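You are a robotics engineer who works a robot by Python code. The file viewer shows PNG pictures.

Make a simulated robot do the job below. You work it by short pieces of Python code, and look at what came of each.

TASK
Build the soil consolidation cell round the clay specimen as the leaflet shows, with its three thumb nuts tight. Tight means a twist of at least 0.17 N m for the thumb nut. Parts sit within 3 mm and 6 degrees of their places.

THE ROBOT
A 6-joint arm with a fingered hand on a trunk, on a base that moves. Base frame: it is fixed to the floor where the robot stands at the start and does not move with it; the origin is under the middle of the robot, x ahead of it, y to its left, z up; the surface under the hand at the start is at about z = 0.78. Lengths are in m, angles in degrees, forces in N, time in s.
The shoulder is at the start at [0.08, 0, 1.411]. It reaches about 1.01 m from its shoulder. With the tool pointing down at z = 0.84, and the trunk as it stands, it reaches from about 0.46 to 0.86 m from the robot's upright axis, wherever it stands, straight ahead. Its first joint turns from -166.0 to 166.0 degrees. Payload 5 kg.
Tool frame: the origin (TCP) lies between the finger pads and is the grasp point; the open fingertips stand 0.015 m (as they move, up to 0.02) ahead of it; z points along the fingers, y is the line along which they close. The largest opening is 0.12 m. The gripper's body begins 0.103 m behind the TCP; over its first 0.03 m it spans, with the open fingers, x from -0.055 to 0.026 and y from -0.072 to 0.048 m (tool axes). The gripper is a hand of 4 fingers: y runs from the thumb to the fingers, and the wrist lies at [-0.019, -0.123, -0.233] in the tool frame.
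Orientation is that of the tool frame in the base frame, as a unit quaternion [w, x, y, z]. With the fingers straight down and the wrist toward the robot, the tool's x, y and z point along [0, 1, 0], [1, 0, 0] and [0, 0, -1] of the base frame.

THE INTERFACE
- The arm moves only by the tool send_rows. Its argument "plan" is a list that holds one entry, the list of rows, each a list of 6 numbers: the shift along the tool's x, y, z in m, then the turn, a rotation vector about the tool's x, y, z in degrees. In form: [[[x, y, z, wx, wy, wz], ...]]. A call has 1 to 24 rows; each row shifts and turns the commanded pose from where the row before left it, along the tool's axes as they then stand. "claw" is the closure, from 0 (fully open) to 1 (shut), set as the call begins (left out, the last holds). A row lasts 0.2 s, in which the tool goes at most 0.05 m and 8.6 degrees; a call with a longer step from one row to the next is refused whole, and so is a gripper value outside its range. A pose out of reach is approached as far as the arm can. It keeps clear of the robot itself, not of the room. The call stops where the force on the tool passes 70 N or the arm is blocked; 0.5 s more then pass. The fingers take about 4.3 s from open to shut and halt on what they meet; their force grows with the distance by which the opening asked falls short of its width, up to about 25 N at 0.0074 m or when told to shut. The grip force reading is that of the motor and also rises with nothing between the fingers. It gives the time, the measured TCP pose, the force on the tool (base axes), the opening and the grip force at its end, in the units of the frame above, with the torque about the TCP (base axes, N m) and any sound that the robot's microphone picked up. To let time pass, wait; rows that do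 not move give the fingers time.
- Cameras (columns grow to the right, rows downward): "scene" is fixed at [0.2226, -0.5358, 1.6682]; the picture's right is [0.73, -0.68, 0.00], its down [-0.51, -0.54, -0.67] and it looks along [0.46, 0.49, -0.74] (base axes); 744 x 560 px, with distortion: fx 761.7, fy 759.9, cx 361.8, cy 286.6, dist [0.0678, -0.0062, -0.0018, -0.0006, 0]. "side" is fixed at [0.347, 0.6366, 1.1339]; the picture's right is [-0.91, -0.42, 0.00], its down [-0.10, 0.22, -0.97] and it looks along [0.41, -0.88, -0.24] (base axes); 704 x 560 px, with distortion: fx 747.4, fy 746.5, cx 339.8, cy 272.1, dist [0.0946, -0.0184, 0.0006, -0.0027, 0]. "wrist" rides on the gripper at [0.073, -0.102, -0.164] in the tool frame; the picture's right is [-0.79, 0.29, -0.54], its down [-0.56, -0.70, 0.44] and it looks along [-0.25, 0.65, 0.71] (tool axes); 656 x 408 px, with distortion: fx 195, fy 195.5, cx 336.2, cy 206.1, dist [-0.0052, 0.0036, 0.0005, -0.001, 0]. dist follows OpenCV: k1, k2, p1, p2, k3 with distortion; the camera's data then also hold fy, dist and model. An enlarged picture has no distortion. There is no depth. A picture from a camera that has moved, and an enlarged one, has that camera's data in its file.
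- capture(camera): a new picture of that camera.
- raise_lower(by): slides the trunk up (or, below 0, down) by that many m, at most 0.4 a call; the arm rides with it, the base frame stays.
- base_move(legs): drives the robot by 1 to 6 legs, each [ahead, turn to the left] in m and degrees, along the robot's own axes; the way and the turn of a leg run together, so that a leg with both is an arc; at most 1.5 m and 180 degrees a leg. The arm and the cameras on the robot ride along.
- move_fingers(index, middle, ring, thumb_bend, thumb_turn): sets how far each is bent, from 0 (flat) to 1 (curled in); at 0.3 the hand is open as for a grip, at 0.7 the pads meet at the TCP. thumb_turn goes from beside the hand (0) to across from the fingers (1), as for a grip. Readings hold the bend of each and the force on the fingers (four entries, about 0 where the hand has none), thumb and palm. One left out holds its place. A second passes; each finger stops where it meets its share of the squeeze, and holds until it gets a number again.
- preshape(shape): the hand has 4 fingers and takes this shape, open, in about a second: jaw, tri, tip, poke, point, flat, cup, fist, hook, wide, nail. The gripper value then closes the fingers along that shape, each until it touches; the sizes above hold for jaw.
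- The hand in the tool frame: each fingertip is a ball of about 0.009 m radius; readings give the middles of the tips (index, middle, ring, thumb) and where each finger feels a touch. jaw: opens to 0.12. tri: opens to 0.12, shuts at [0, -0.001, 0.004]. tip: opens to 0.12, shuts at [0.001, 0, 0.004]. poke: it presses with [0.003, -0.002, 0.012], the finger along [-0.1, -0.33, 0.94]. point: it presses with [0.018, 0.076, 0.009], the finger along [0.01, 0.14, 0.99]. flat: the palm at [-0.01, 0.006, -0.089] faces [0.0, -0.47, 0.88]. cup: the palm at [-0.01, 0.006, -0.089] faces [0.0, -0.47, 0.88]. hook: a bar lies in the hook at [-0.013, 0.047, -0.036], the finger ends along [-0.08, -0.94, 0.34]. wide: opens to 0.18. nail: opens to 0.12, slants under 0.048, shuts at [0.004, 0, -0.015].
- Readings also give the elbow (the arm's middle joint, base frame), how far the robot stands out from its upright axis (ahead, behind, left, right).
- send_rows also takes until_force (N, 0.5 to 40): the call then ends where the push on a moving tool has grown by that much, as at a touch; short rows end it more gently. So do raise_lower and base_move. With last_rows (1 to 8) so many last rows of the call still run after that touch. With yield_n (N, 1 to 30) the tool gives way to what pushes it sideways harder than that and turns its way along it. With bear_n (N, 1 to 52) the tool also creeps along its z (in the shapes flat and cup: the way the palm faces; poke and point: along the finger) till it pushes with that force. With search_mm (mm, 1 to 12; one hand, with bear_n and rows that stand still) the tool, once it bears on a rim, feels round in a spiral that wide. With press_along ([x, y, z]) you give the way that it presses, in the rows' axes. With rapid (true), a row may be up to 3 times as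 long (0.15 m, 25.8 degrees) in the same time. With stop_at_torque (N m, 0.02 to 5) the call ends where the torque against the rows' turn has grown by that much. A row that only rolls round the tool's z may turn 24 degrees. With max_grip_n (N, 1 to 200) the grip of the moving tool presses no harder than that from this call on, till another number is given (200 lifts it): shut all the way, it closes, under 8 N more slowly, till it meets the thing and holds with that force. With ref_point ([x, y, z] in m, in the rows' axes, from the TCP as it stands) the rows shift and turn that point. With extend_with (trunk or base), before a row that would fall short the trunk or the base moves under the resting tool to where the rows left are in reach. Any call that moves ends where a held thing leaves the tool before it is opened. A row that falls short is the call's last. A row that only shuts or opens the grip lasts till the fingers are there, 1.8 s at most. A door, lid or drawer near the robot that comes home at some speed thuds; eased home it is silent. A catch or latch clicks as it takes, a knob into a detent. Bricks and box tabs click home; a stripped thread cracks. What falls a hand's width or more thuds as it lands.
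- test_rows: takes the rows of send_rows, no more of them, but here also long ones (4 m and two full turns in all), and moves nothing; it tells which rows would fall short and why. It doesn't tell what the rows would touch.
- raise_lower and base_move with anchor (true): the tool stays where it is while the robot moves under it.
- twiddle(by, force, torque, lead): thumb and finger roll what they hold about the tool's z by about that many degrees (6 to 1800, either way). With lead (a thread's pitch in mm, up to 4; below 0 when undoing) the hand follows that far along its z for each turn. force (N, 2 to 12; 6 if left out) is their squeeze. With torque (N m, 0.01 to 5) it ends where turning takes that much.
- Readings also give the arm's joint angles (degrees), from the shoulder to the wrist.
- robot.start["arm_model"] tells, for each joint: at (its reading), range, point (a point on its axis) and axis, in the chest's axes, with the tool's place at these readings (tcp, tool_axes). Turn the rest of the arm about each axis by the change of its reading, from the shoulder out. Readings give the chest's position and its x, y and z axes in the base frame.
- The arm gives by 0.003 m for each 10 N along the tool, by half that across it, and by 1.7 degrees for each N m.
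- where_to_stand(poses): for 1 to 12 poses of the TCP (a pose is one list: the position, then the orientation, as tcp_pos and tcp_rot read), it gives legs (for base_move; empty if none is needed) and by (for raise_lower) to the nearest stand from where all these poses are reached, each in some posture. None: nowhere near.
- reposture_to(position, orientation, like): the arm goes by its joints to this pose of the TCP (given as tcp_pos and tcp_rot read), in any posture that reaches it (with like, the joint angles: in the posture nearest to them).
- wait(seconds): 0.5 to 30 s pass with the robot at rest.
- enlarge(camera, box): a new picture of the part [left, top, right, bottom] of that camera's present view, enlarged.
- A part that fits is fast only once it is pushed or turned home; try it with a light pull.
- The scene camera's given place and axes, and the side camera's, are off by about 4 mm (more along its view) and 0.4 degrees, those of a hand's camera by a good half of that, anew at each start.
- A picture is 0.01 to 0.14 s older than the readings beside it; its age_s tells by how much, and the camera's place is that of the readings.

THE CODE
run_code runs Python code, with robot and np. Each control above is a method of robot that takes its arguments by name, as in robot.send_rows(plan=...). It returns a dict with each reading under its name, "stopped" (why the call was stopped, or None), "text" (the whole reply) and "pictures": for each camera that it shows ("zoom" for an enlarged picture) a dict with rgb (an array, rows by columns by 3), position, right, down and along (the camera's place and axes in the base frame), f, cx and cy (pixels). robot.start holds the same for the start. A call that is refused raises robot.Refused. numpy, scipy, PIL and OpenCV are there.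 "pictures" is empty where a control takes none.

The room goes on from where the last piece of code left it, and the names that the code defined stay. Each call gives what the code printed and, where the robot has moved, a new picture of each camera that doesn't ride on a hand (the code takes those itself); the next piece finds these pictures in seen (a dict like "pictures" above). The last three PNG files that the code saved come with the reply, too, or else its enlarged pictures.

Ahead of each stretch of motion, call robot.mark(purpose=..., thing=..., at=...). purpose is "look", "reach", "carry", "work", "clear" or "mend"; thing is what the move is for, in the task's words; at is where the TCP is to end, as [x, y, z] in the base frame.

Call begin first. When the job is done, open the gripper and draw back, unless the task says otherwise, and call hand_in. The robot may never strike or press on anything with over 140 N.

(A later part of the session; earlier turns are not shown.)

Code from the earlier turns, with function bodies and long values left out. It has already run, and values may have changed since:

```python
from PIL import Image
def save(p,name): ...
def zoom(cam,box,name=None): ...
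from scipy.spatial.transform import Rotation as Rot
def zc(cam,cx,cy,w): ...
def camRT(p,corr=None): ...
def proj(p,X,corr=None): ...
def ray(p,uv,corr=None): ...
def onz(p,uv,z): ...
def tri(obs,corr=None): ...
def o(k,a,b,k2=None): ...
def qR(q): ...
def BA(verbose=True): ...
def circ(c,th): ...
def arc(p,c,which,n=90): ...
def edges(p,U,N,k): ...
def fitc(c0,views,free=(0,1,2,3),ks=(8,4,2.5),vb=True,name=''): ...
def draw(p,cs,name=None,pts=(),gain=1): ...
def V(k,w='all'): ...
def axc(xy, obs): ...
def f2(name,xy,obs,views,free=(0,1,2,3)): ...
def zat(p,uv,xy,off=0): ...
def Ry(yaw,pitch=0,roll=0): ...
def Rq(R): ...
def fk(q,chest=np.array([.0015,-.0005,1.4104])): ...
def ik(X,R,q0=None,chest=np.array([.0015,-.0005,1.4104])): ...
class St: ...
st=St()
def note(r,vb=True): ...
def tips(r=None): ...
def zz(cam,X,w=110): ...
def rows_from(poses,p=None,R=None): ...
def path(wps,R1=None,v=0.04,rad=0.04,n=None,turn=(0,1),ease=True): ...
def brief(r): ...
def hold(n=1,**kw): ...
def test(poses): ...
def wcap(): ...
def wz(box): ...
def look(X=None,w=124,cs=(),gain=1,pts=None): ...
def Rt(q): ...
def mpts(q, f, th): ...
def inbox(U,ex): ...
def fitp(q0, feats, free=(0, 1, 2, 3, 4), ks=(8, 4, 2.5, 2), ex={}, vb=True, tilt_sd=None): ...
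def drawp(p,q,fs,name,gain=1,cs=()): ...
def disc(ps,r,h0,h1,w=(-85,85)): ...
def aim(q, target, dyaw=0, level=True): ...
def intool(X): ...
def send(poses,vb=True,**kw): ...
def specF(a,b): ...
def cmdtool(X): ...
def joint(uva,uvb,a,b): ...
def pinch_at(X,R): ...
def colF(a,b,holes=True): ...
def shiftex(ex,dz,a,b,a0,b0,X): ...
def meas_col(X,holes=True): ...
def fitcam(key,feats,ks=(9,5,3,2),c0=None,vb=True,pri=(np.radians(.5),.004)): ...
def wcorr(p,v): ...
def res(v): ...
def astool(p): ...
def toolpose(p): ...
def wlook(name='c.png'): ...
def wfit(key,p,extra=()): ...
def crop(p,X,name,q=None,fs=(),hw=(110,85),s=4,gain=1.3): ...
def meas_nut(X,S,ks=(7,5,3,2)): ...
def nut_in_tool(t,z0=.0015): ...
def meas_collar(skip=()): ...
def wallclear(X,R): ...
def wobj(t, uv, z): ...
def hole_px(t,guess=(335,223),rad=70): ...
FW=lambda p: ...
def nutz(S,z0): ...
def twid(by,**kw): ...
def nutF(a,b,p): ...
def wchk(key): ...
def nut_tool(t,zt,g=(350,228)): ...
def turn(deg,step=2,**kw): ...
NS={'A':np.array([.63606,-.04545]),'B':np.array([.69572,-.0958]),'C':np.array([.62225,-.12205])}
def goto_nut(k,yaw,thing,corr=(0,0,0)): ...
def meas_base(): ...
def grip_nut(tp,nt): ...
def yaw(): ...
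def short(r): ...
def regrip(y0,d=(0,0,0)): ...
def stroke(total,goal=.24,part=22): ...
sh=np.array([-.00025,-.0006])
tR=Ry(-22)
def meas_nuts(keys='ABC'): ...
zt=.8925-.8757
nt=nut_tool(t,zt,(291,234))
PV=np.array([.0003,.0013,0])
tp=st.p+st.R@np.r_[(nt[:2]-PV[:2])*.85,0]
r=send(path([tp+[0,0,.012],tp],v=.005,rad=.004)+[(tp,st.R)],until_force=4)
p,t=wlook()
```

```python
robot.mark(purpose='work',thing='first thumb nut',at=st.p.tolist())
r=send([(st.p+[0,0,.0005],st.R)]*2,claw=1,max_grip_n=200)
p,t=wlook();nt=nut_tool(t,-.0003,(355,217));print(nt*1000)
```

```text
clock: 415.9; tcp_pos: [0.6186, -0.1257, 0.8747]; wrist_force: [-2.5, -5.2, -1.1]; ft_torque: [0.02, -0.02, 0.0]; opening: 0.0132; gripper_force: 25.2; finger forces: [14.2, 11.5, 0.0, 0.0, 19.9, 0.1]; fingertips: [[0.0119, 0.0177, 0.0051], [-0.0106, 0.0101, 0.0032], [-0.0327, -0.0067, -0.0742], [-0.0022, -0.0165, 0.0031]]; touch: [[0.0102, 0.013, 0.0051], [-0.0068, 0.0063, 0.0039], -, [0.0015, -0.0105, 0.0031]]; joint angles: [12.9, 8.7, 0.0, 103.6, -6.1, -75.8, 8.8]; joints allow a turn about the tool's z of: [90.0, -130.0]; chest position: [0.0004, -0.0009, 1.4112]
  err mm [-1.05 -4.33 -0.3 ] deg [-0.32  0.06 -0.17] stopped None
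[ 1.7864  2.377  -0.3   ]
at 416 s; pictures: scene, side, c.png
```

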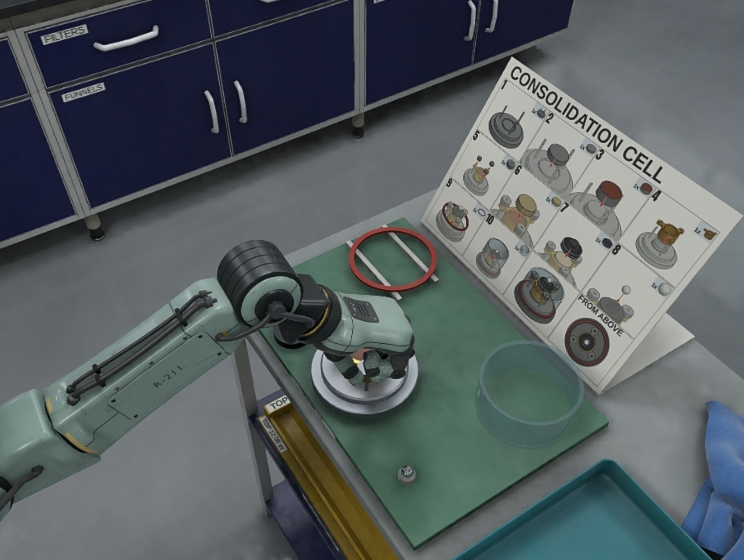

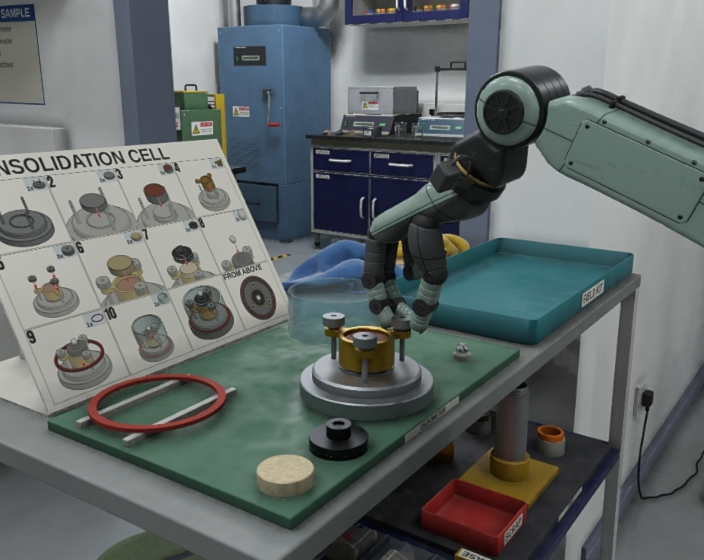

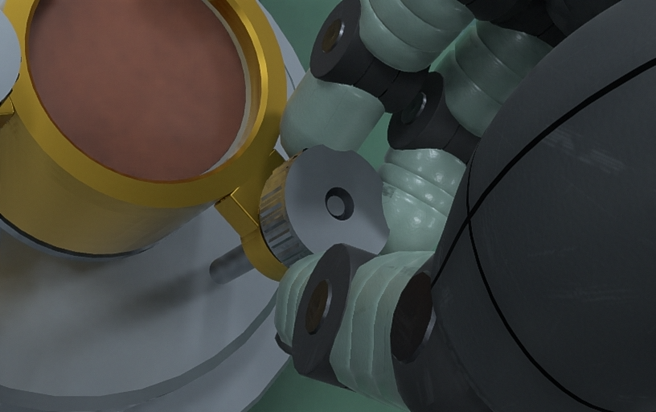

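```python
def turn2(deg,pv,lim=.33,step=3):
    n=max(2,int(round(deg/step)));c=st.p+st.R@pv;t0=st.r['ft_torque'][2]
    def at(a): R=st.R@Rot.from_euler('z',a,degrees=True).as_matrix();return c-R@pv,R
    ps=[at(deg*(i+1)/n) for i in range(n)]
    r=note(robot.send_rows(plan=[rows_from(ps)],stop_at_torque=max(.1,lim-t0)),False)
    if r['stopped']: st.p,st.R=at(np.degrees(Rot.from_matrix(st.R.T@qR(r['tcp_rot'])).as_rotvec()[2]))
    else: st.p,st.R=ps[-1]
    short(r);print('    ',r['fingertips'],np.round((np.array(r['tcp_pos'])-st.p)*1000,1));return r
pv=np.array([.0006,.0026,0]);ts=[t]
for i in range(3):
    r=turn2(8,pv);ts.append(wlook(None)[1])
    if r['stopped'] or r['ft_torque'][2]>=.26 or np.linalg.norm(r['wrist_force'])>9: break
Image.fromarray(np.hstack([crop(x,[0.002,0.002,.004],None,hw=(75,100),s=2,gain=1.7) for x in ts])).save('c.png')
```

```text
t 416.9 F [-4.1, -4.1, 0.5] T [0.07, 0.0, 0.1] fing [13.5, 9.3, 0.0, 0.0, 22.2, 0.0] z 0.8743 yaw -30.0 None  []
     [[0.0125, 0.0169, 0.0036], [-0.0122, 0.0104, 0.002], [-0.0327, -0.0052, -0.0783], [-0.0043, -0.0156, 0.0028]] [-0.4 -4.7 -0.7]
  t 418.0 F [-3.8, -5.7, -0.1] T [-0.04, -0.07, 0.17] fing [17.3, 14.3, 0.0, 0.0, 24.4, 0.0] z 0.876 yaw -38.0 None  []
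     [[0.0108, 0.0178, 0.0058], [-0.0106, 0.0105, 0.0038], [-0.0327, -0.0052, -0.0783], [-0.0033, -0.0159, 0.0029]] [-2.  -4.3  1. ]
  t 418.9 F [-5.0, -7.7, -0.2] T [-0.09, -0.04, 0.17] fing [14.9, 9.6, 0.0, 0.0, 23.6, 0.1] z 0.8751 yaw -46.0 None  []
     [[0.0095, 0.0185, 0.0058], [-0.0106, 0.0119, 0.0038], [-0.0327, -0.0052, -0.0783], [-0.0019, -0.0162, 0.0024]] [-2.1 -3.7  0.1]
at 419 s; pictures: scene, side, c.png
```

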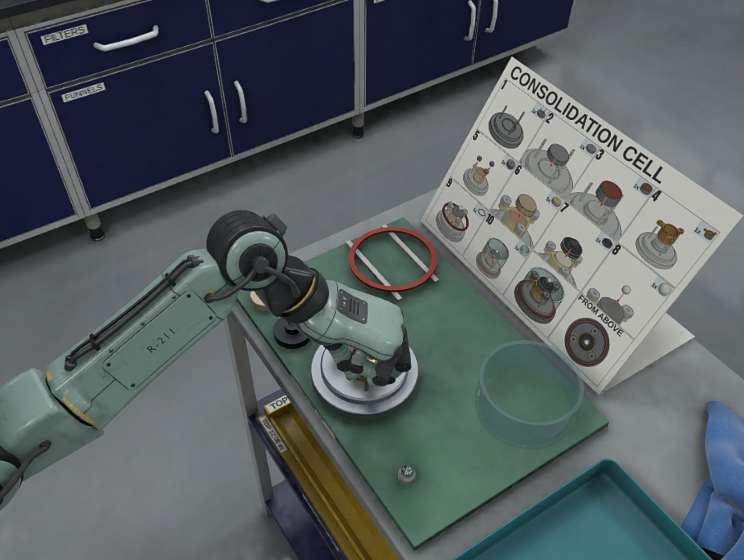

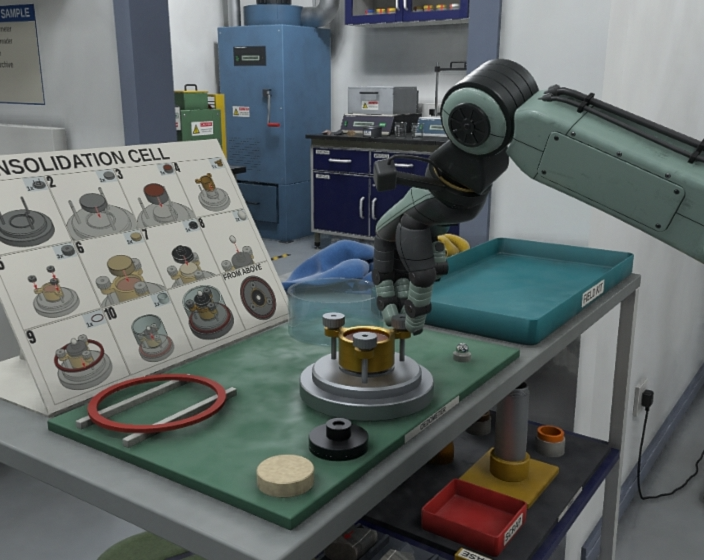

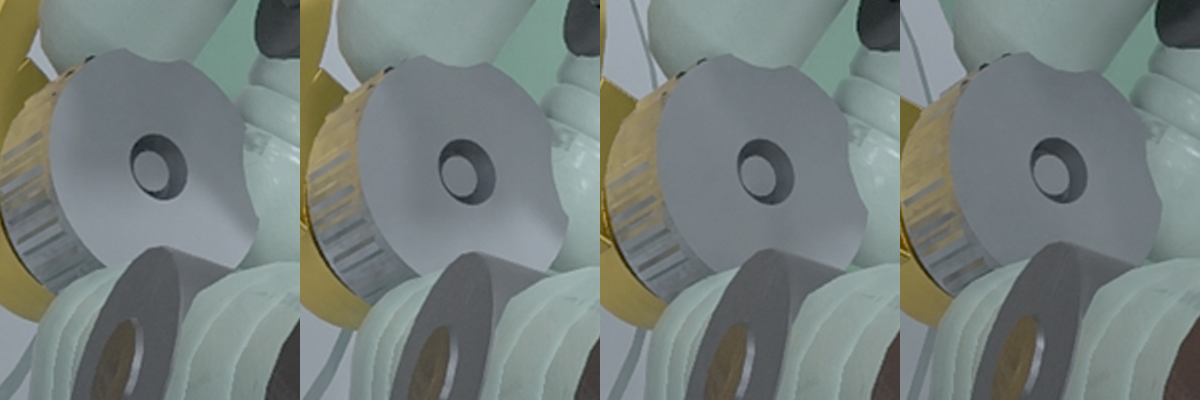

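```python
def find_nut(t,zt,g=(345,215),span=34):
    best=None
    if 'sm' not in t: edges(t,np.array([[50.,50]]),np.array([[1.,0]]),2)
    gy,gx=np.gradient(t['sm'].mean(0));th=np.linspace(0,2*np.pi,60,endpoint=False)
    X=onz(t,g,zt);Us=[proj(t,circ([X[0],X[1],zt,r_],th)) for r_ in(.01235,.0033)]
    U=np.concatenate(Us);N=np.concatenate([np.roll(u,-1,0)-np.roll(u,1,0) for u in Us])[:,::-1]*[1,-1];N/=np.linalg.norm(N,axis=1)[:,None]
    sx=np.arange(-span,span+1);dx,dy=np.meshgrid(sx,sx);I=np.round(U).astype(int)
    sc=sum(np.minimum(abs(gx[v+dy,u+dx]*n[0]+gy[v+dy,u+dx]*n[1]),.3) for (u,v),n in zip(I,N))
    j=np.unravel_index(sc.argmax(),sc.shape);return onz(t,(g[0]+dx[j],g[1]+dy[j]),zt)
def turn2(deg,pv,lim=.33,step=3,relief=.00015):
    n=max(2,int(round(deg/step)));c=st.p+st.R@pv;t0=st.r['ft_torque'][2];F=np.r_[st.r['wrist_force'][:2],0]
    d=F*relief if np.linalg.norm(F)>2.5 else F*0
    def at(a): R=st.R@Rot.from_euler('z',a,degrees=True).as_matrix();return c-R@pv+d*a/deg,R
    ps=[at(deg*(i+1)/n) for i in range(n)]
    r=note(robot.send_rows(plan=[rows_from(ps)],stop_at_torque=max(.1,lim-t0)),False)
    if r['stopped']: st.p,st.R=at(np.degrees(Rot.from_matrix(st.R.T@qR(r['tcp_rot'])).as_rotvec()[2]))
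    else: st.p,st.R=ps[-1]
    t=wlook(None)[1];ts.append(t);n=find_nut(t,-.0005);st.tau=r['ft_torque'][2]-np.cross(st.R@n,r['wrist_force'])[2]
    short(r);print('     tau',round(st.tau,3),'nut',np.round(n*1000,1),[r['fingertips'][i] for i in(0,1,3)],np.round((np.array(r['tcp_pos'])-st.p)*1000,1));return r
def strip(): Image.fromarray(np.hstack([crop(x,[0.002,0.002,.004],None,hw=(75,100),s=2,gain=1.7) for x in ts[-5:]])).save('c.png')
pv=np.array([.002,.003,0]);ts=ts[-1:]
for i in range(3):
    r=turn2(8,pv)
    if r['stopped'] or st.tau>=.27 or np.linalg.norm(r['wrist_force'])>10: break
strip()
```

```text
t 419.8 F [-6.9, -3.5, -2.1] T [-0.02, -0.02, 0.2] fing [18.8, 4.4, 0.0, 0.1, 24.6, 0.0] z 0.8739 yaw -54.0 None  []
     tau 0.221 nut [ 5.8  3.7 -0.5] [[0.0119, 0.0191, 0.0052], [-0.0124, 0.0077, 0.0014], [-0.0026, -0.0149, 0.0021]] [-4.5 -3.1 -1.1]
  t 420.8 F [-5.9, -2.8, -0.7] T [-0.09, -0.04, 0.25] fing [19.9, 5.7, 0.0, 0.0, 24.3, 0.0] z 0.8744 yaw -62.0 None  []
     tau 0.267 nut [ 5.5  2.9 -0.5] [[0.0113, 0.0191, 0.0047], [-0.0118, 0.0069, 0.0027], [-0.0026, -0.0149, 0.0021]] [-2.6 -4.  -0.6]
  t 421.8 F [-7.8, -2.2, 0.2] T [-0.03, -0.03, 0.24] fing [20.3, 4.0, 0.0, 0.0, 26.6, 0.0] z 0.8742 yaw -70.0 None  []
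     tau 0.262 nut [ 5.9  3.2 -0.5] [[0.0119, 0.018, 0.0036], [-0.0125, 0.0077, 0.0034], [-0.0026, -0.0149, 0.0021]] [-2.1 -3.5 -0.8]
at 422 s; pictures: scene, side, c.png
```

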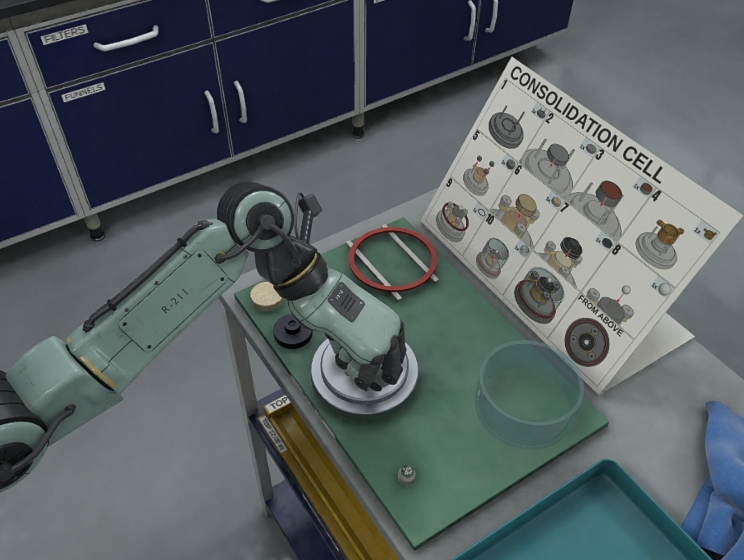

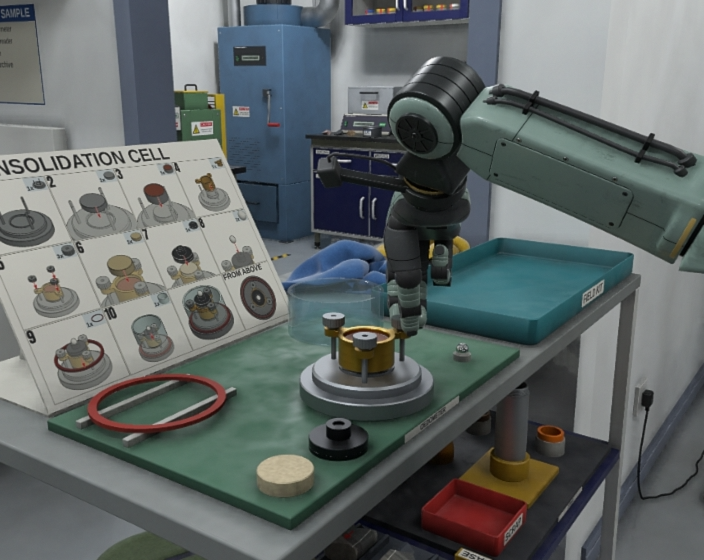

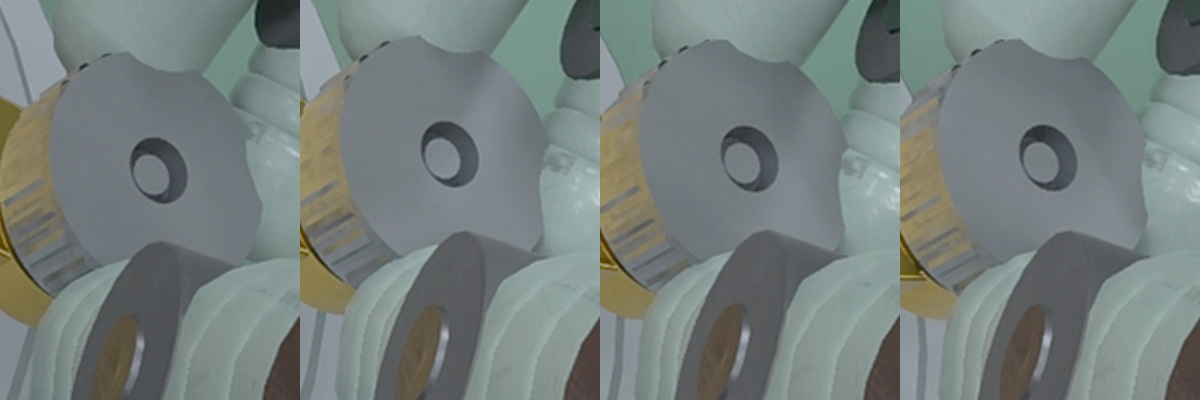

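```python
def goto_nut(k,yw,thing,pv,corr=(0,0,0)):
    r=hold(1,claw=.66,vb=False);short(r)
    tR=Ry(yw);tp=np.r_[NS[k],.8750]-tR@pv+corr
    robot.mark(purpose='reach',thing=thing,at=tp.tolist())
    ps=path([[st.p[0],st.p[1],.906],[tp[0],tp[1],.906],tp+[0,0,.018]],tR,v=.018,rad=[.011,.013],turn=(0.1,.97));print(len(ps))
    r=send(ps+[ps[-1]])
    p,t=wlook('a.png');z=st.p[2]+.0005-.8756
    nt=find_nut(t,z,proj(t,[pv[0],pv[1],z]));print('nut in tool',nt*1000)
    drawp(t,np.r_[nt,0,0,0],[(0,0,0,.01235)],'a.png');return tp,nt
meas_nuts('B')
PV=np.array([-.0012,.002,0])
tp,nt=goto_nut('B',-68,'third thumb nut',PV,(-.001,.0005,0))
meas_base();meas_nuts('AC')
```

```text
pos [694.86 -94.87 861.74] rot [0. 0. 0.] n 128 inl 118 med 0.23 sd [0.05 0.09 0.04]
  t 424.4 F [-0.8, 0.9, 0.1] T [0.03, -0.02, -0.01] fing [0.0, 0.1, 0.1, 0.1, 0.1, 0.0] z 0.8733 yaw -70.0 None  []
10
clock: 426.8; tcp_pos: [0.6952, -0.0953, 0.8942]; wrist_force: [0.2, -0.1, -1.0]; ft_torque: [-0.01, 0.0, -0.03]; opening: 0.0418; gripper_force: 0.1; finger forces: [0.0, 0.0, 0.1, 0.1, 0.0, 0.1]; fingertips: [[0.0106, 0.0305, 0.0052], [-0.0112, 0.0302, 0.0039], [-0.0331, -0.0078, -0.0654], [0.0003, -0.0297, 0.0027]]; joint angles: [-1.3, 26.5, 0.0, 80.9, -34.3, -92.2, 63.6]; joints allow a turn about the tool's z of: [70.0, -170.0]; chest position: [0.0003, 0.0006, 1.4112]
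  err mm [ 0.98 -3.23  1.2 ] deg [-0.02  0.11 -0.44] stopped None
nut in tool [-0.0586  1.5766 17.9   ]
base [651.11 -88.44 812.    73.85] n 156 med 0.23
pos [635.53 -46.35 862.09] rot [0. 0. 0.] n 235 inl 180 med 0.31 sd [0.04 0.03 0.03]
pos [ 622.05 -123.04  861.58] rot [0. 0. 0.] n 237 inl 220 med 0.26 sd [0.04 0.03 0.03]
at 427 s; pictures: scene, side, a.png
```

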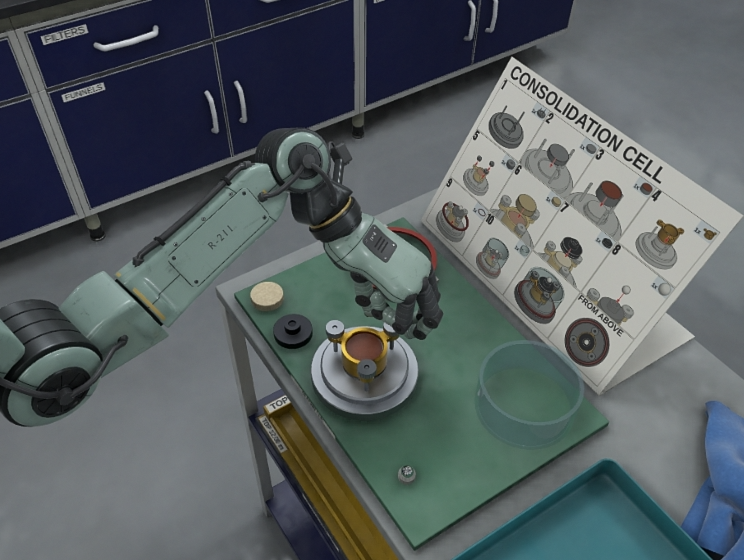

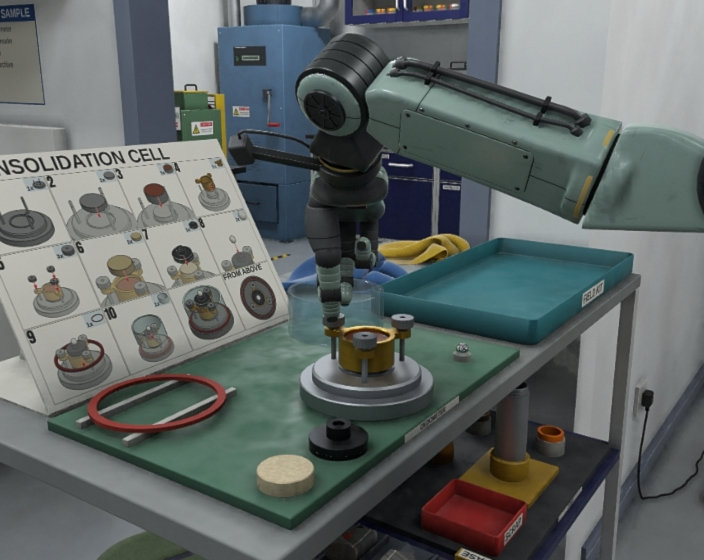

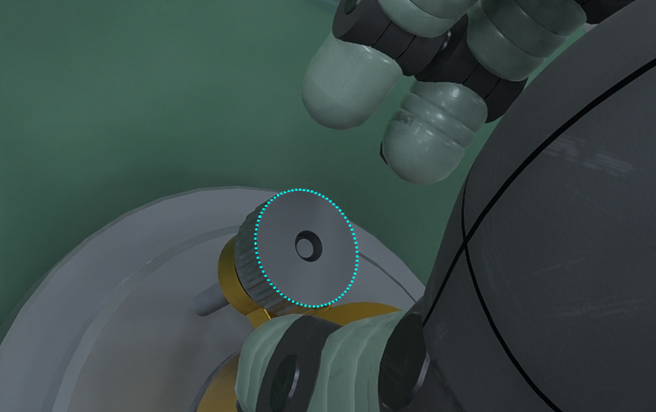

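```python
def tighten(tp,nt,thing,nmax=5,zoff=-.0005):
    global ts
    tp=tp+st.R@np.r_[(nt[:2]-PV[:2])*.8,0]+[0,0,zoff]
    r=send(path([tp+[0,0,.010],tp],v=.006,rad=.004)+[(tp,st.R)],until_force=4,vb=False);short(r)
    if r['stopped']: return
    p,t=wlook(None);n=find_nut(t,-.0005);print(n*1000)
    if np.linalg.norm(n[:2]-PV[:2])>.0022: return
    robot.mark(purpose='work',thing=thing,at=st.p.tolist())
    r=hold(2,claw=1,max_grip_n=200,vb=False);short(r)
    t=wlook(None)[1];ts=[t];n2=find_nut(t,-.0005);print(n2*1000)
    st.pv=np.r_[(n[:2]+n2[:2])/2,0];taus=[]
    for i in range(nmax):
        r=turn2(9,st.pv);taus.append(st.tau)
        if r['stopped'] or st.tau>=.28 or (i and min(taus[-2:])>=.24) or np.linalg.norm(r['wrist_force'])>10: break
    strip()
tighten(tp,nt,'third thumb nut')
```

```text
t 428.4 F [0.1, -0.4, -0.1] T [0.0, 0.01, 0.01] fing [0.0, 0.0, 0.0, 0.1, 0.0, 0.0] z 0.8749 yaw -68.0 None  []
[-2.471   2.8465 -0.5   ]
  t 430.5 F [1.2, -0.3, -0.3] T [-0.04, -0.02, 0.09] fing [11.4, 13.3, 0.0, 0.0, 19.7, 0.0] z 0.8747 yaw -68.0 None  []
[-3.0242  2.7081 -0.5   ]
  t 431.7 F [4.9, -0.6, 0.5] T [-0.07, 0.0, 0.19] fing [13.6, 13.8, 0.1, 0.1, 20.9, 0.0] z 0.8753 yaw -77.0 None  []
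     tau 0.17 nut [-3.4  3.  -0.5] [[0.0105, 0.0149, 0.0036], [-0.0112, 0.0178, 0.0048], [-0.0016, -0.0168, 0.0022]] [3.  0.2 0.8]
  t 432.8 F [6.6, -2.0, 0.3] T [-0.06, 0.0, 0.19] fing [11.4, 15.7, 0.0, 0.1, 18.8, 0.0] z 0.8749 yaw -86.0 None  []
     tau 0.159 nut [-5.2  2.9 -0.5] [[0.0108, 0.0117, 0.0047], [-0.0113, 0.0198, 0.0051], [0.0024, -0.0161, 0.0034]] [ 2.9 -1.2  0.4]
  t 433.7 F [5.8, 0.0, -0.6] T [-0.06, 0.04, 0.25] fing [9.5, 16.4, 0.1, 0.1, 21.6, 0.0] z 0.8737 yaw -95.0 None  []
     tau 0.236 nut [-5.7  2.9 -0.5] [[0.0098, 0.011, 0.0025], [-0.0113, 0.0198, 0.0051], [-0.0012, -0.0162, 0.0028]] [ 2.9 -1.1 -0.8]
  t 434.7 F [5.2, -1.8, -0.7] T [-0.04, -0.01, 0.17] fing [5.0, 16.3, 0.0, 0.0, 17.2, 0.0] z 0.8742 yaw -104.0 None  []
     tau 0.153 nut [-4.8  2.6 -0.5] [[0.0103, 0.0088, 0.003], [-0.0112, 0.0199, 0.0048], [0.0036, -0.0128, 0.0019]] [ 3.6 -1.5 -0.3]
  t 435.7 F [5.9, -3.3, 0.3] T [-0.05, 0.04, 0.14] fing [4.3, 21.1, 0.1, 0.0, 20.8, 0.1] z 0.8748 yaw -113.0 None  []
     tau 0.127 nut [-1.9  1.8 -0.5] [[0.0109, 0.006, 0.0031], [-0.0091, 0.0195, 0.0052], [0.003, -0.0139, 0.0029]] [ 2.8 -3.5  0.3]
at 436 s; pictures: scene, side, c.png
```

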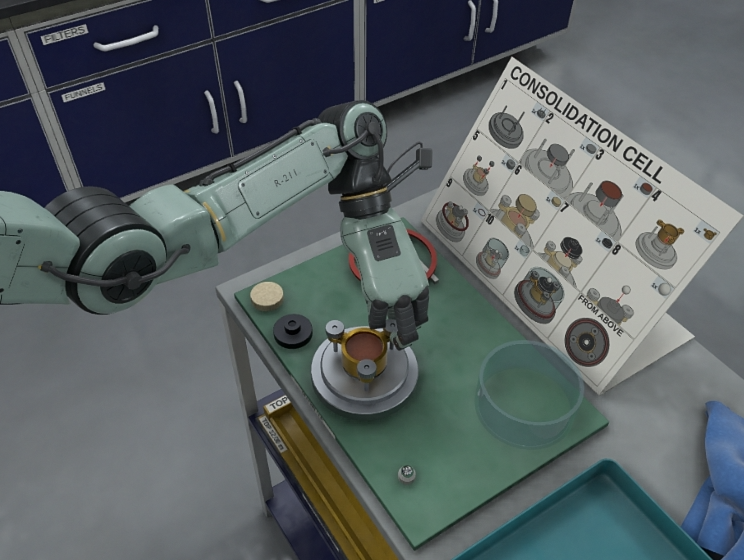

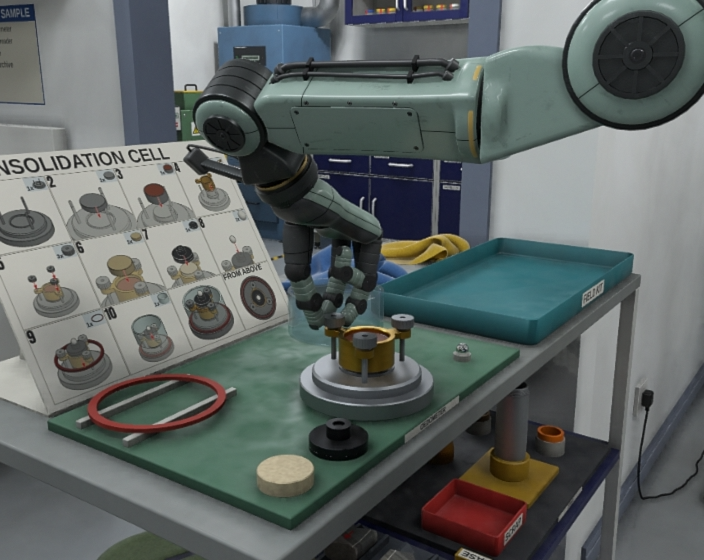

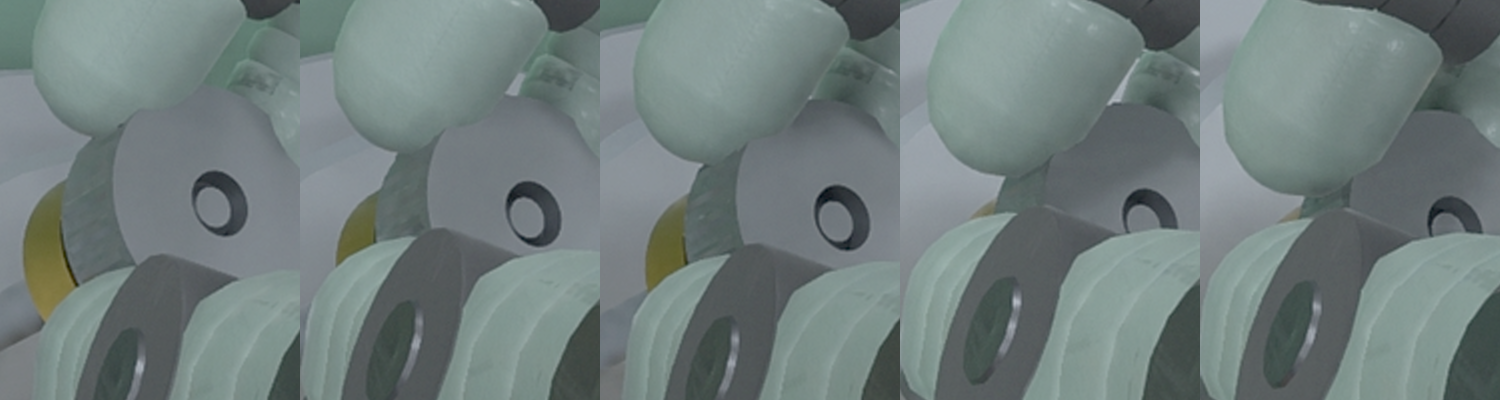

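```python
robot.mark(purpose='mend',thing='third thumb nut',at=st.p.tolist())
r=hold(1,claw=.66,vb=False);short(r)
p,t=wlook(None);n=find_nut(t,-.0005,(365,220));print(n*1000,(np.array(r['tcp_pos'])-st.p)*1000)
PV=np.array([.0012,.0025,0])
tR=Ry(-68);tp2=tp+Ry(-68)@np.r_[nt[:2]-PV[:2],0]+[0,0,-.0005]
print((tp2-st.p)*1000)
r=send(path([tp2],tR)+[(tp2,tR)])
p,t=wlook();n=find_nut(t,-.0005);print(n*1000)
```

```text
t 437.7 F [-0.7, 0.3, 0.3] T [-0.01, -0.03, -0.02] fing [0.0, 0.0, 0.0, 0.0, 0.0, 0.1] z 0.8738 yaw -113.0 None  []
[-7.1217  2.5714 -0.5   ] [ 2.078  -3.8049 -0.7   ]
[-7.7148  2.5099  0.    ]
clock: 439.9; tcp_pos: [0.6932, -0.0937, 0.8759]; wrist_force: [-0.2, 0.3, 0.2]; ft_torque: [0.02, -0.02, -0.03]; opening: 0.0414; gripper_force: 0.2; finger forces: [0.0, 0.0, 0.0, 0.0, 0.1, 0.0]; fingertips: [[0.0112, 0.0284, 0.0056], [-0.0119, 0.0298, 0.0055], [-0.0335, -0.007, -0.0653], [0.0001, -0.0298, 0.0039]]; joint angles: [-1.3, 25.6, 0.0, 79.1, -34.2, -89.9, 64.9]; joints allow a turn about the tool's z of: [60.0, -160.0]; chest position: [0.0002, -0.0004, 1.4113]
  err mm [ 0.49 -2.01  1.4 ] deg [0.   0.   0.01] stopped None
[ 1.0577  4.2604 -0.5   ]
at 440 s; pictures: scene, side, c.png
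```

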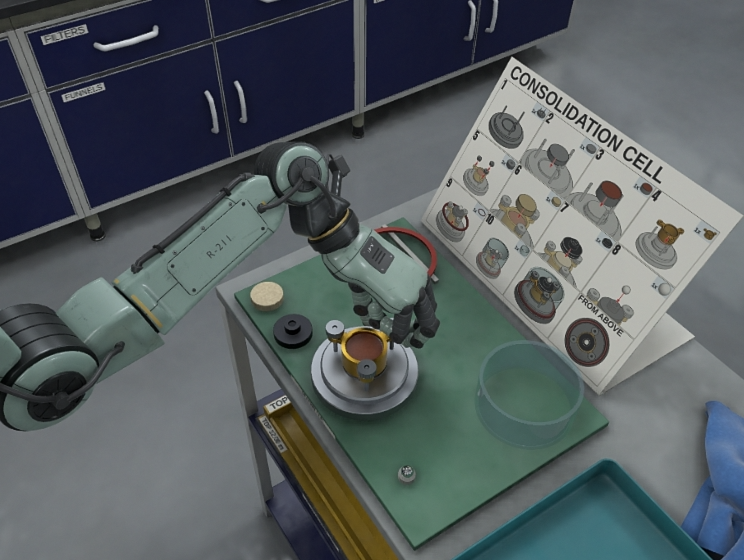

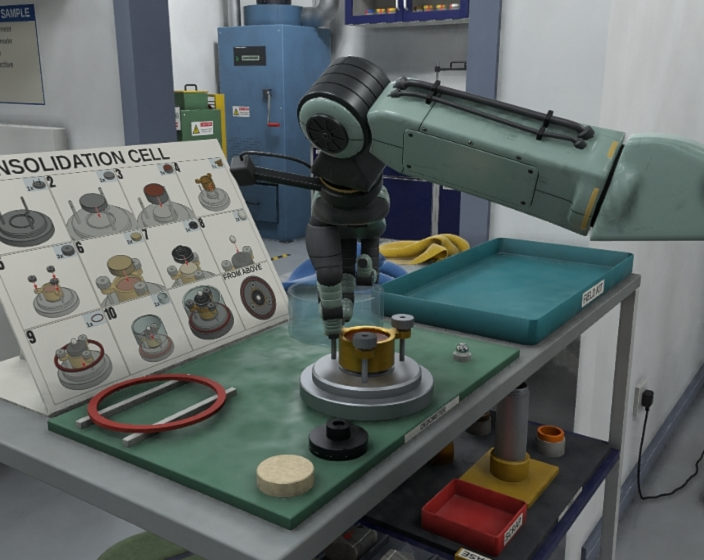

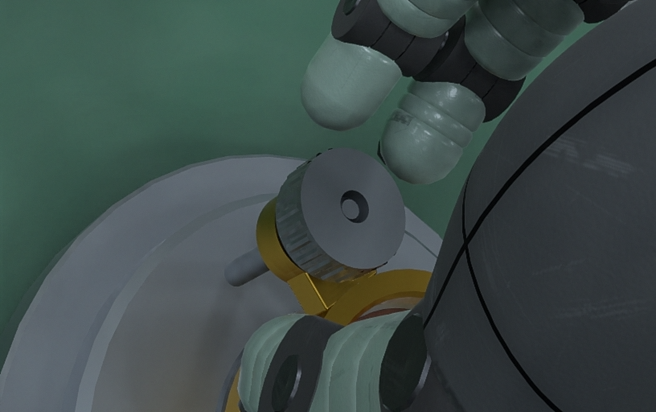

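```python
def grip_turn(n,thing,d=(0,0,0),nmax=5):
    global ts
    robot.mark(purpose='work',thing=thing,at=st.p.tolist())
    tp=st.p+st.R@np.array(d)
    r=send([(tp,st.R)]*2,claw=1,max_grip_n=200,vb=False);short(r)
    t=wlook(None)[1];ts=[t];n2=find_nut(t,-.0005);print(n2*1000,r['fingertips'])
    st.pv=np.r_[(n[:2]-d[:2]+n2[:2])/2,0];taus=[]
    for i in range(nmax):
        r=turn2(8,st.pv,relief=.00015 if np.linalg.norm(st.r['wrist_force'])>6 else 0);taus.append(st.tau)
        if r['stopped'] or st.tau>=.28 or (i and min(taus[-2:])>=.235) or np.linalg.norm(r['wrist_force'])>11 or st.tau<max(taus)-.07: break
    strip()
grip_turn(n,'third thumb nut',(0,.001,.0005))
```

```text
t 440.7 F [-0.8, 0.5, 0.0] T [0.02, -0.02, -0.04] fing [0.0, 0.1, 0.0, 0.0, 0.1, 0.0] z 0.8739 yaw -68.0 None  []
[ 0.1485  3.1491 -0.5   ] [[0.0103, 0.0197, 0.0054], [-0.0105, 0.0204, 0.0047], [-0.0335, -0.007, -0.0653], [0.0009, -0.024, 0.0022]]
  t 442.1 F [0.8, -0.9, -1.0] T [-0.03, -0.04, 0.06] fing [11.3, 10.3, 0.0, 0.0, 17.7, 0.0] z 0.875 yaw -76.0 None  []
     tau 0.059 nut [-0.1  2.4 -0.5] [[0.0105, 0.0147, 0.0055], [-0.0106, 0.0153, 0.0049], [-0.0008, -0.0183, 0.0027]] [ 1.1 -2.3  1. ]
  t 443.2 F [1.8, 1.7, -0.1] T [-0.03, -0.06, 0.15] fing [15.1, 11.3, 0.1, 0.0, 21.8, 0.0] z 0.8742 yaw -84.0 None  []
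     tau 0.145 nut [-0.5  2.8 -0.5] [[0.0121, 0.0151, 0.0043], [-0.0121, 0.0154, 0.0045], [-0.003, -0.0173, 0.002]] [ 1.1 -2.2  0.2]
  t 444.3 F [1.7, 1.8, 0.0] T [-0.02, -0.01, 0.29] fing [18.1, 11.1, 0.1, 0.2, 23.9, 0.0] z 0.8741 yaw -92.0 None  []
     tau 0.287 nut [-0.7  2.7 -0.5] [[0.0112, 0.0141, 0.0039], [-0.0121, 0.0154, 0.0045], [-0.0043, -0.0168, 0.0015]] [ 0.7 -2.4  0.1]
at 444 s; pictures: scene, side, c.png
```

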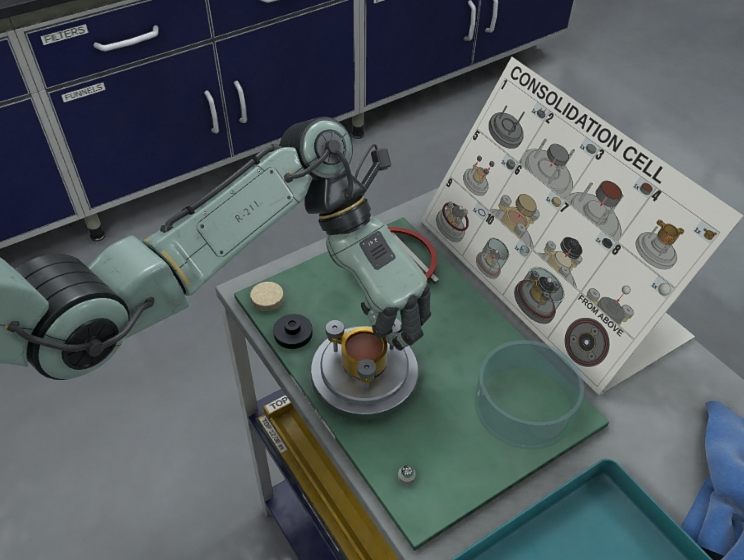

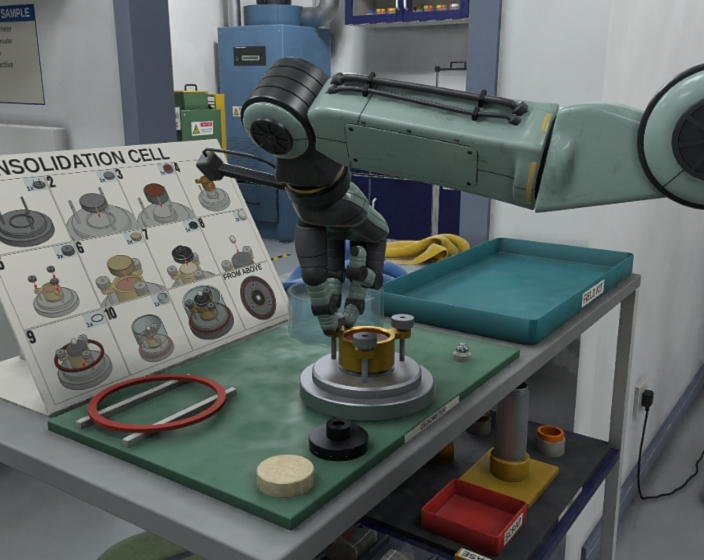

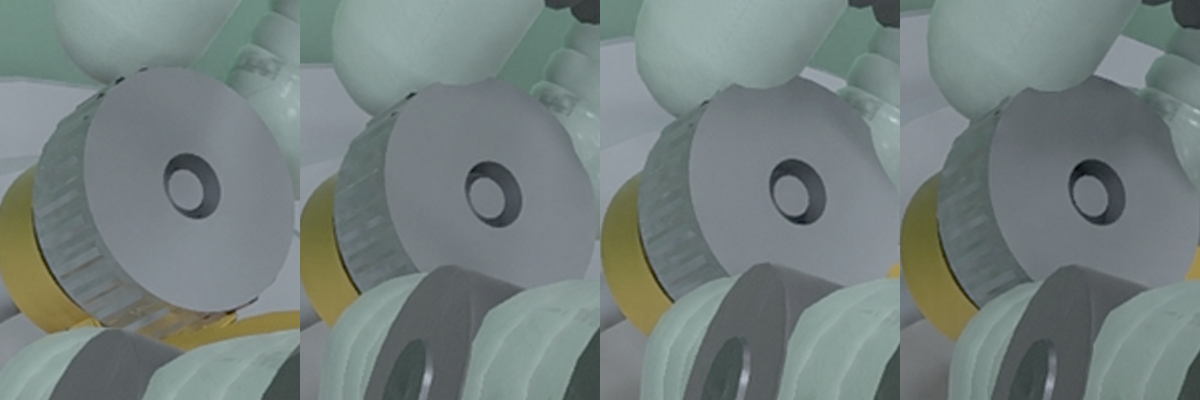

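```python
r=hold(1,vb=False);short(r)
if r['ft_torque'][2]>.21:
    PV=np.array([.0002,.0028,0])
    tp,nt=goto_nut('A',50,'second thumb nut',PV,(0,.0015,0))
    meas_base()
```

```text
t 444.7 F [1.4, 2.7, 0.0] T [-0.02, -0.01, 0.28] fing [18.5, 11.1, 0.0, 0.0, 24.4, 0.0] z 0.8741 yaw -92.0 None  []
  t 446.4 F [-0.6, 0.8, -0.5] T [-0.02, 0.01, -0.02] fing [0.0, 0.0, 0.0, 0.0, 0.0, 0.0] z 0.8761 yaw -92.0 None  []
24
Traceback (most recent call last):
  File "code96", line 5, in <module>
    tp,nt=goto_nut('A',50,'second thumb nut',PV,(0,.0015,0))
          ~~~~~~~~^^^^^^^^^^^^^^^^^^^^^^^^^^^^^^^^^^^^^^^^^^
  File "code92", line 7, in goto_nut
    r=send(ps+[ps[-1]])
  File "code27", line 11, in send
    assert len(poses)<=24,len(poses)
           ^^^^^^^^^^^^^^
AssertionError: 25
at 446 s; pictures: scene, side
```

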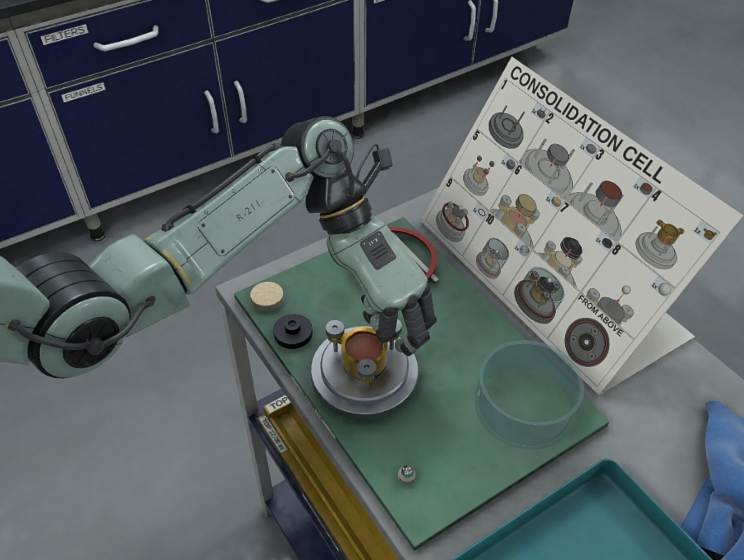

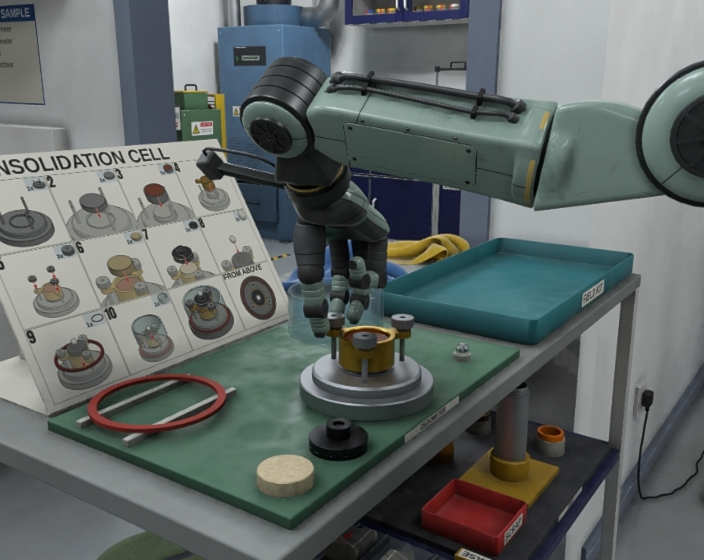

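```python
tR=Ry(50);tp=np.r_[NS['A'],.8750]-tR@PV+[0,.0015,0]
ps=path([[st.p[0],st.p[1],.906],[tp[0],tp[1],.906],tp+[0,0,.018]],tR,v=.018,rad=[.011,.013],turn=(0.07,.99));print(len(ps))
r=send((ps+[ps[-1]])[:24])
p,t=wlook('a.png');z=st.p[2]+.0005-.8761
nt=find_nut(t,z,proj(t,[PV[0],PV[1],z]));print('nut in tool',nt*1000)
drawp(t,np.r_[nt,0,0,0],[(0,0,0,.01235)],'a.png');meas_base()
```

```text
22
clock: 451.1; tcp_pos: [0.6347, -0.0483, 0.8946]; wrist_force: [0.0, 1.0, 0.3]; ft_torque: [0.0, 0.0, 0.0]; opening: 0.043; gripper_force: 0.1; finger forces: [0.0, 0.0, 0.0, 0.1, 0.0, 0.0]; fingertips: [[0.0103, 0.0284, 0.004], [-0.0105, 0.03, 0.0048], [-0.033, -0.0078, -0.0662], [0.0, -0.031, 0.0031]]; joint angles: [17.6, 21.0, 0.0, 89.6, 33.8, -93.8, -60.3]; joints allow a turn about the tool's z of: [150.0, -50.0]; chest position: [0.0012, 0.0, 1.411]
  err mm [ 0.82 -1.17  1.6 ] deg [-0.22  0.08  0.12] stopped None
nut in tool [ 1.1352  4.4823 17.4   ]
base [651.05 -88.44 812.    73.85] n 157 med 0.24
at 451 s; pictures: scene, side, a.png
```

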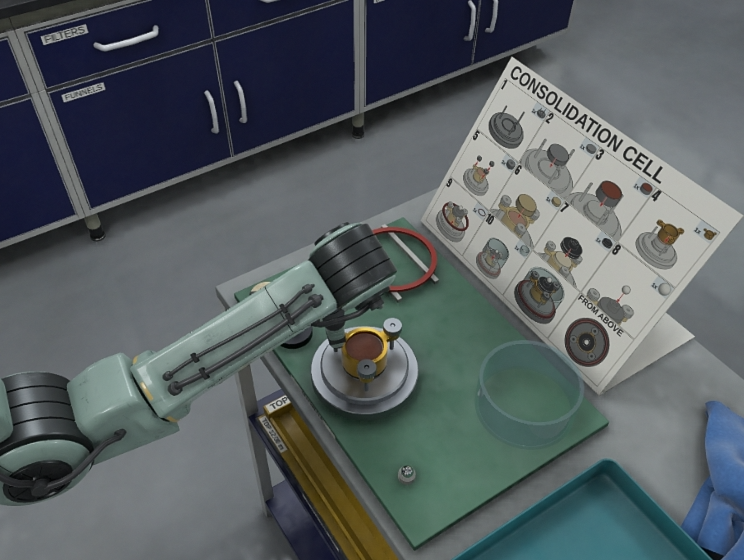

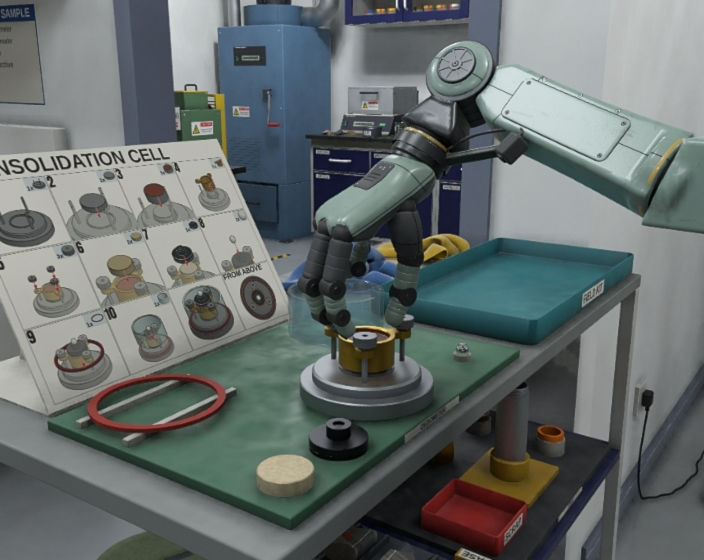

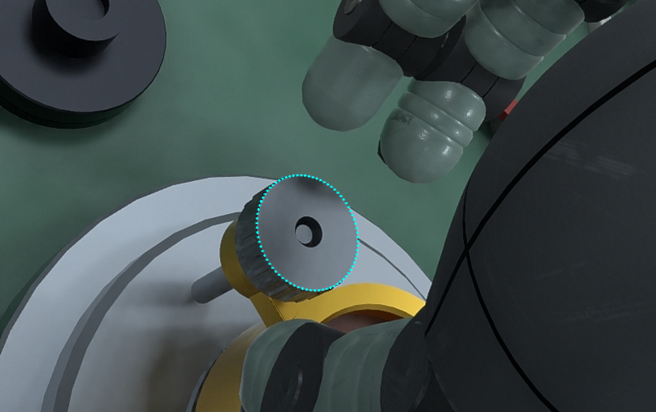

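```python
tp=tp+st.R@np.r_[(nt[:2]-PV[:2])*.7,0]
r=send(path([tp+[0,0,.010],tp],v=.006,rad=.004)+[(tp,st.R)],until_force=4,vb=False);short(r)
p,t=wlook(None);n=find_nut(t,-.0005);print(n*1000)
def grip_turn(n,thing,nmax=5,deg=9):
    global ts
    robot.mark(purpose='work',thing=thing,at=st.p.tolist())
    e=n[:2]-PV[:2];d=np.r_[e*.8,0] if np.linalg.norm(e)>.0008 else np.zeros(3)
    tp=st.p+st.R@d
    r=send([(tp,st.R)]*8,claw=1,max_grip_n=200,vb=False);short(r);st.grip=(st.p.copy(),st.R.copy())
    t=wlook(None)[1];ts=[t];n2=find_nut(t,-.0005);print(n2*1000,r['fingertips'])
    st.pv=np.r_[(n[:2]-d[:2]+n2[:2])/2,0];taus=[]
    for i in range(nmax):
        r=turn2(deg,st.pv,relief=.00015 if np.linalg.norm(st.r['wrist_force'])>6 else 0);taus.append(st.tau)
        if r['stopped'] or st.tau>=.28 or (i and min(taus[-2:])>=.235) or np.linalg.norm(r['wrist_force'])>11 or st.tau<max(taus)-.08: break
    strip()
if not r['stopped']: grip_turn(n,'second thumb nut')
```

```text
t 452.7 F [-0.3, -0.2, 0.1] T [-0.01, 0.0, -0.02] fing [0.0, 0.0, 0.0, 0.0, 0.1, 0.1] z 0.8765 yaw 50.0 None  []
[ 1.0354  2.8436 -0.5   ]
  t 455.7 F [-0.7, -0.8, -0.1] T [0.01, -0.03, -0.05] fing [6.4, 9.7, 0.0, 0.1, 15.5, 0.0] z 0.8749 yaw 50.0 None  []
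[-0.9479  3.5816 -0.5   ] [[0.0115, 0.0165, 0.004], [-0.0109, 0.0163, 0.0052], [-0.033, -0.0052, -0.0772], [0.0011, -0.0175, 0.003]]
  t 456.8 F [-1.9, 1.1, -0.4] T [0.0, -0.02, 0.08] fing [8.8, 10.9, 0.0, 0.0, 17.7, 0.0] z 0.8747 yaw 41.0 None  []
     tau 0.073 nut [-1.2  3.7 -0.5] [[0.0117, 0.0157, 0.0037], [-0.0109, 0.0163, 0.0052], [-0.0004, -0.0168, 0.003]] [ 0.2 -1.7 -0.3]
  t 458.0 F [-3.1, 0.5, -0.8] T [-0.02, -0.01, 0.14] fing [11.7, 11.1, 0.0, 0.0, 21.8, 0.0] z 0.8759 yaw 32.0 None  []
     tau 0.136 nut [-1.5  3.4 -0.5] [[0.0114, 0.0151, 0.0035], [-0.0125, 0.0166, 0.0053], [-0.0016, -0.0167, 0.003]] [ 0.3 -1.5  0.9]
  t 458.9 F [-1.1, -0.7, 0.7] T [0.01, -0.04, 0.11] fing [12.4, 11.7, 0.0, 0.1, 22.6, 0.0] z 0.876 yaw 23.0 None  []
     tau 0.112 nut [-1.1  3.9 -0.5] [[0.0114, 0.0167, 0.0043], [-0.0125, 0.0166, 0.0053], [-0.001, -0.016, 0.0032]] [ 0.2 -1.9  1. ]
  t 459.8 F [-1.4, -2.0, 0.2] T [0.06, -0.05, 0.24] fing [8.5, 20.2, 0.1, 0.0, 22.7, 0.0] z 0.8761 yaw 14.0 None  []
     tau 0.249 nut [-2.1  3.3 -0.5] [[0.0117, 0.0149, 0.0039], [-0.0125, 0.0166, 0.0053], [-0.0015, -0.0171, 0.0034]] [-0.6 -1.   1.1]
  t 460.9 F [0.5, 2.1, 0.6] T [0.12, -0.07, 0.23] fing [11.5, 24.2, 0.1, 0.0, 21.4, 0.1] z 0.8751 yaw 7.2 stopped in row 3: the torque grew by the amount asked; the commanded pose is now the measured one  []
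     tau 0.221 nut [-2.8  3.3 -0.5] [[0.0111, 0.0145, 0.0041], [-0.0099, 0.0175, 0.0059], [-0.0023, -0.0169, 0.0028]] [0.4 0.1 0.1]
at 461 s; pictures: scene, side, c.png
```

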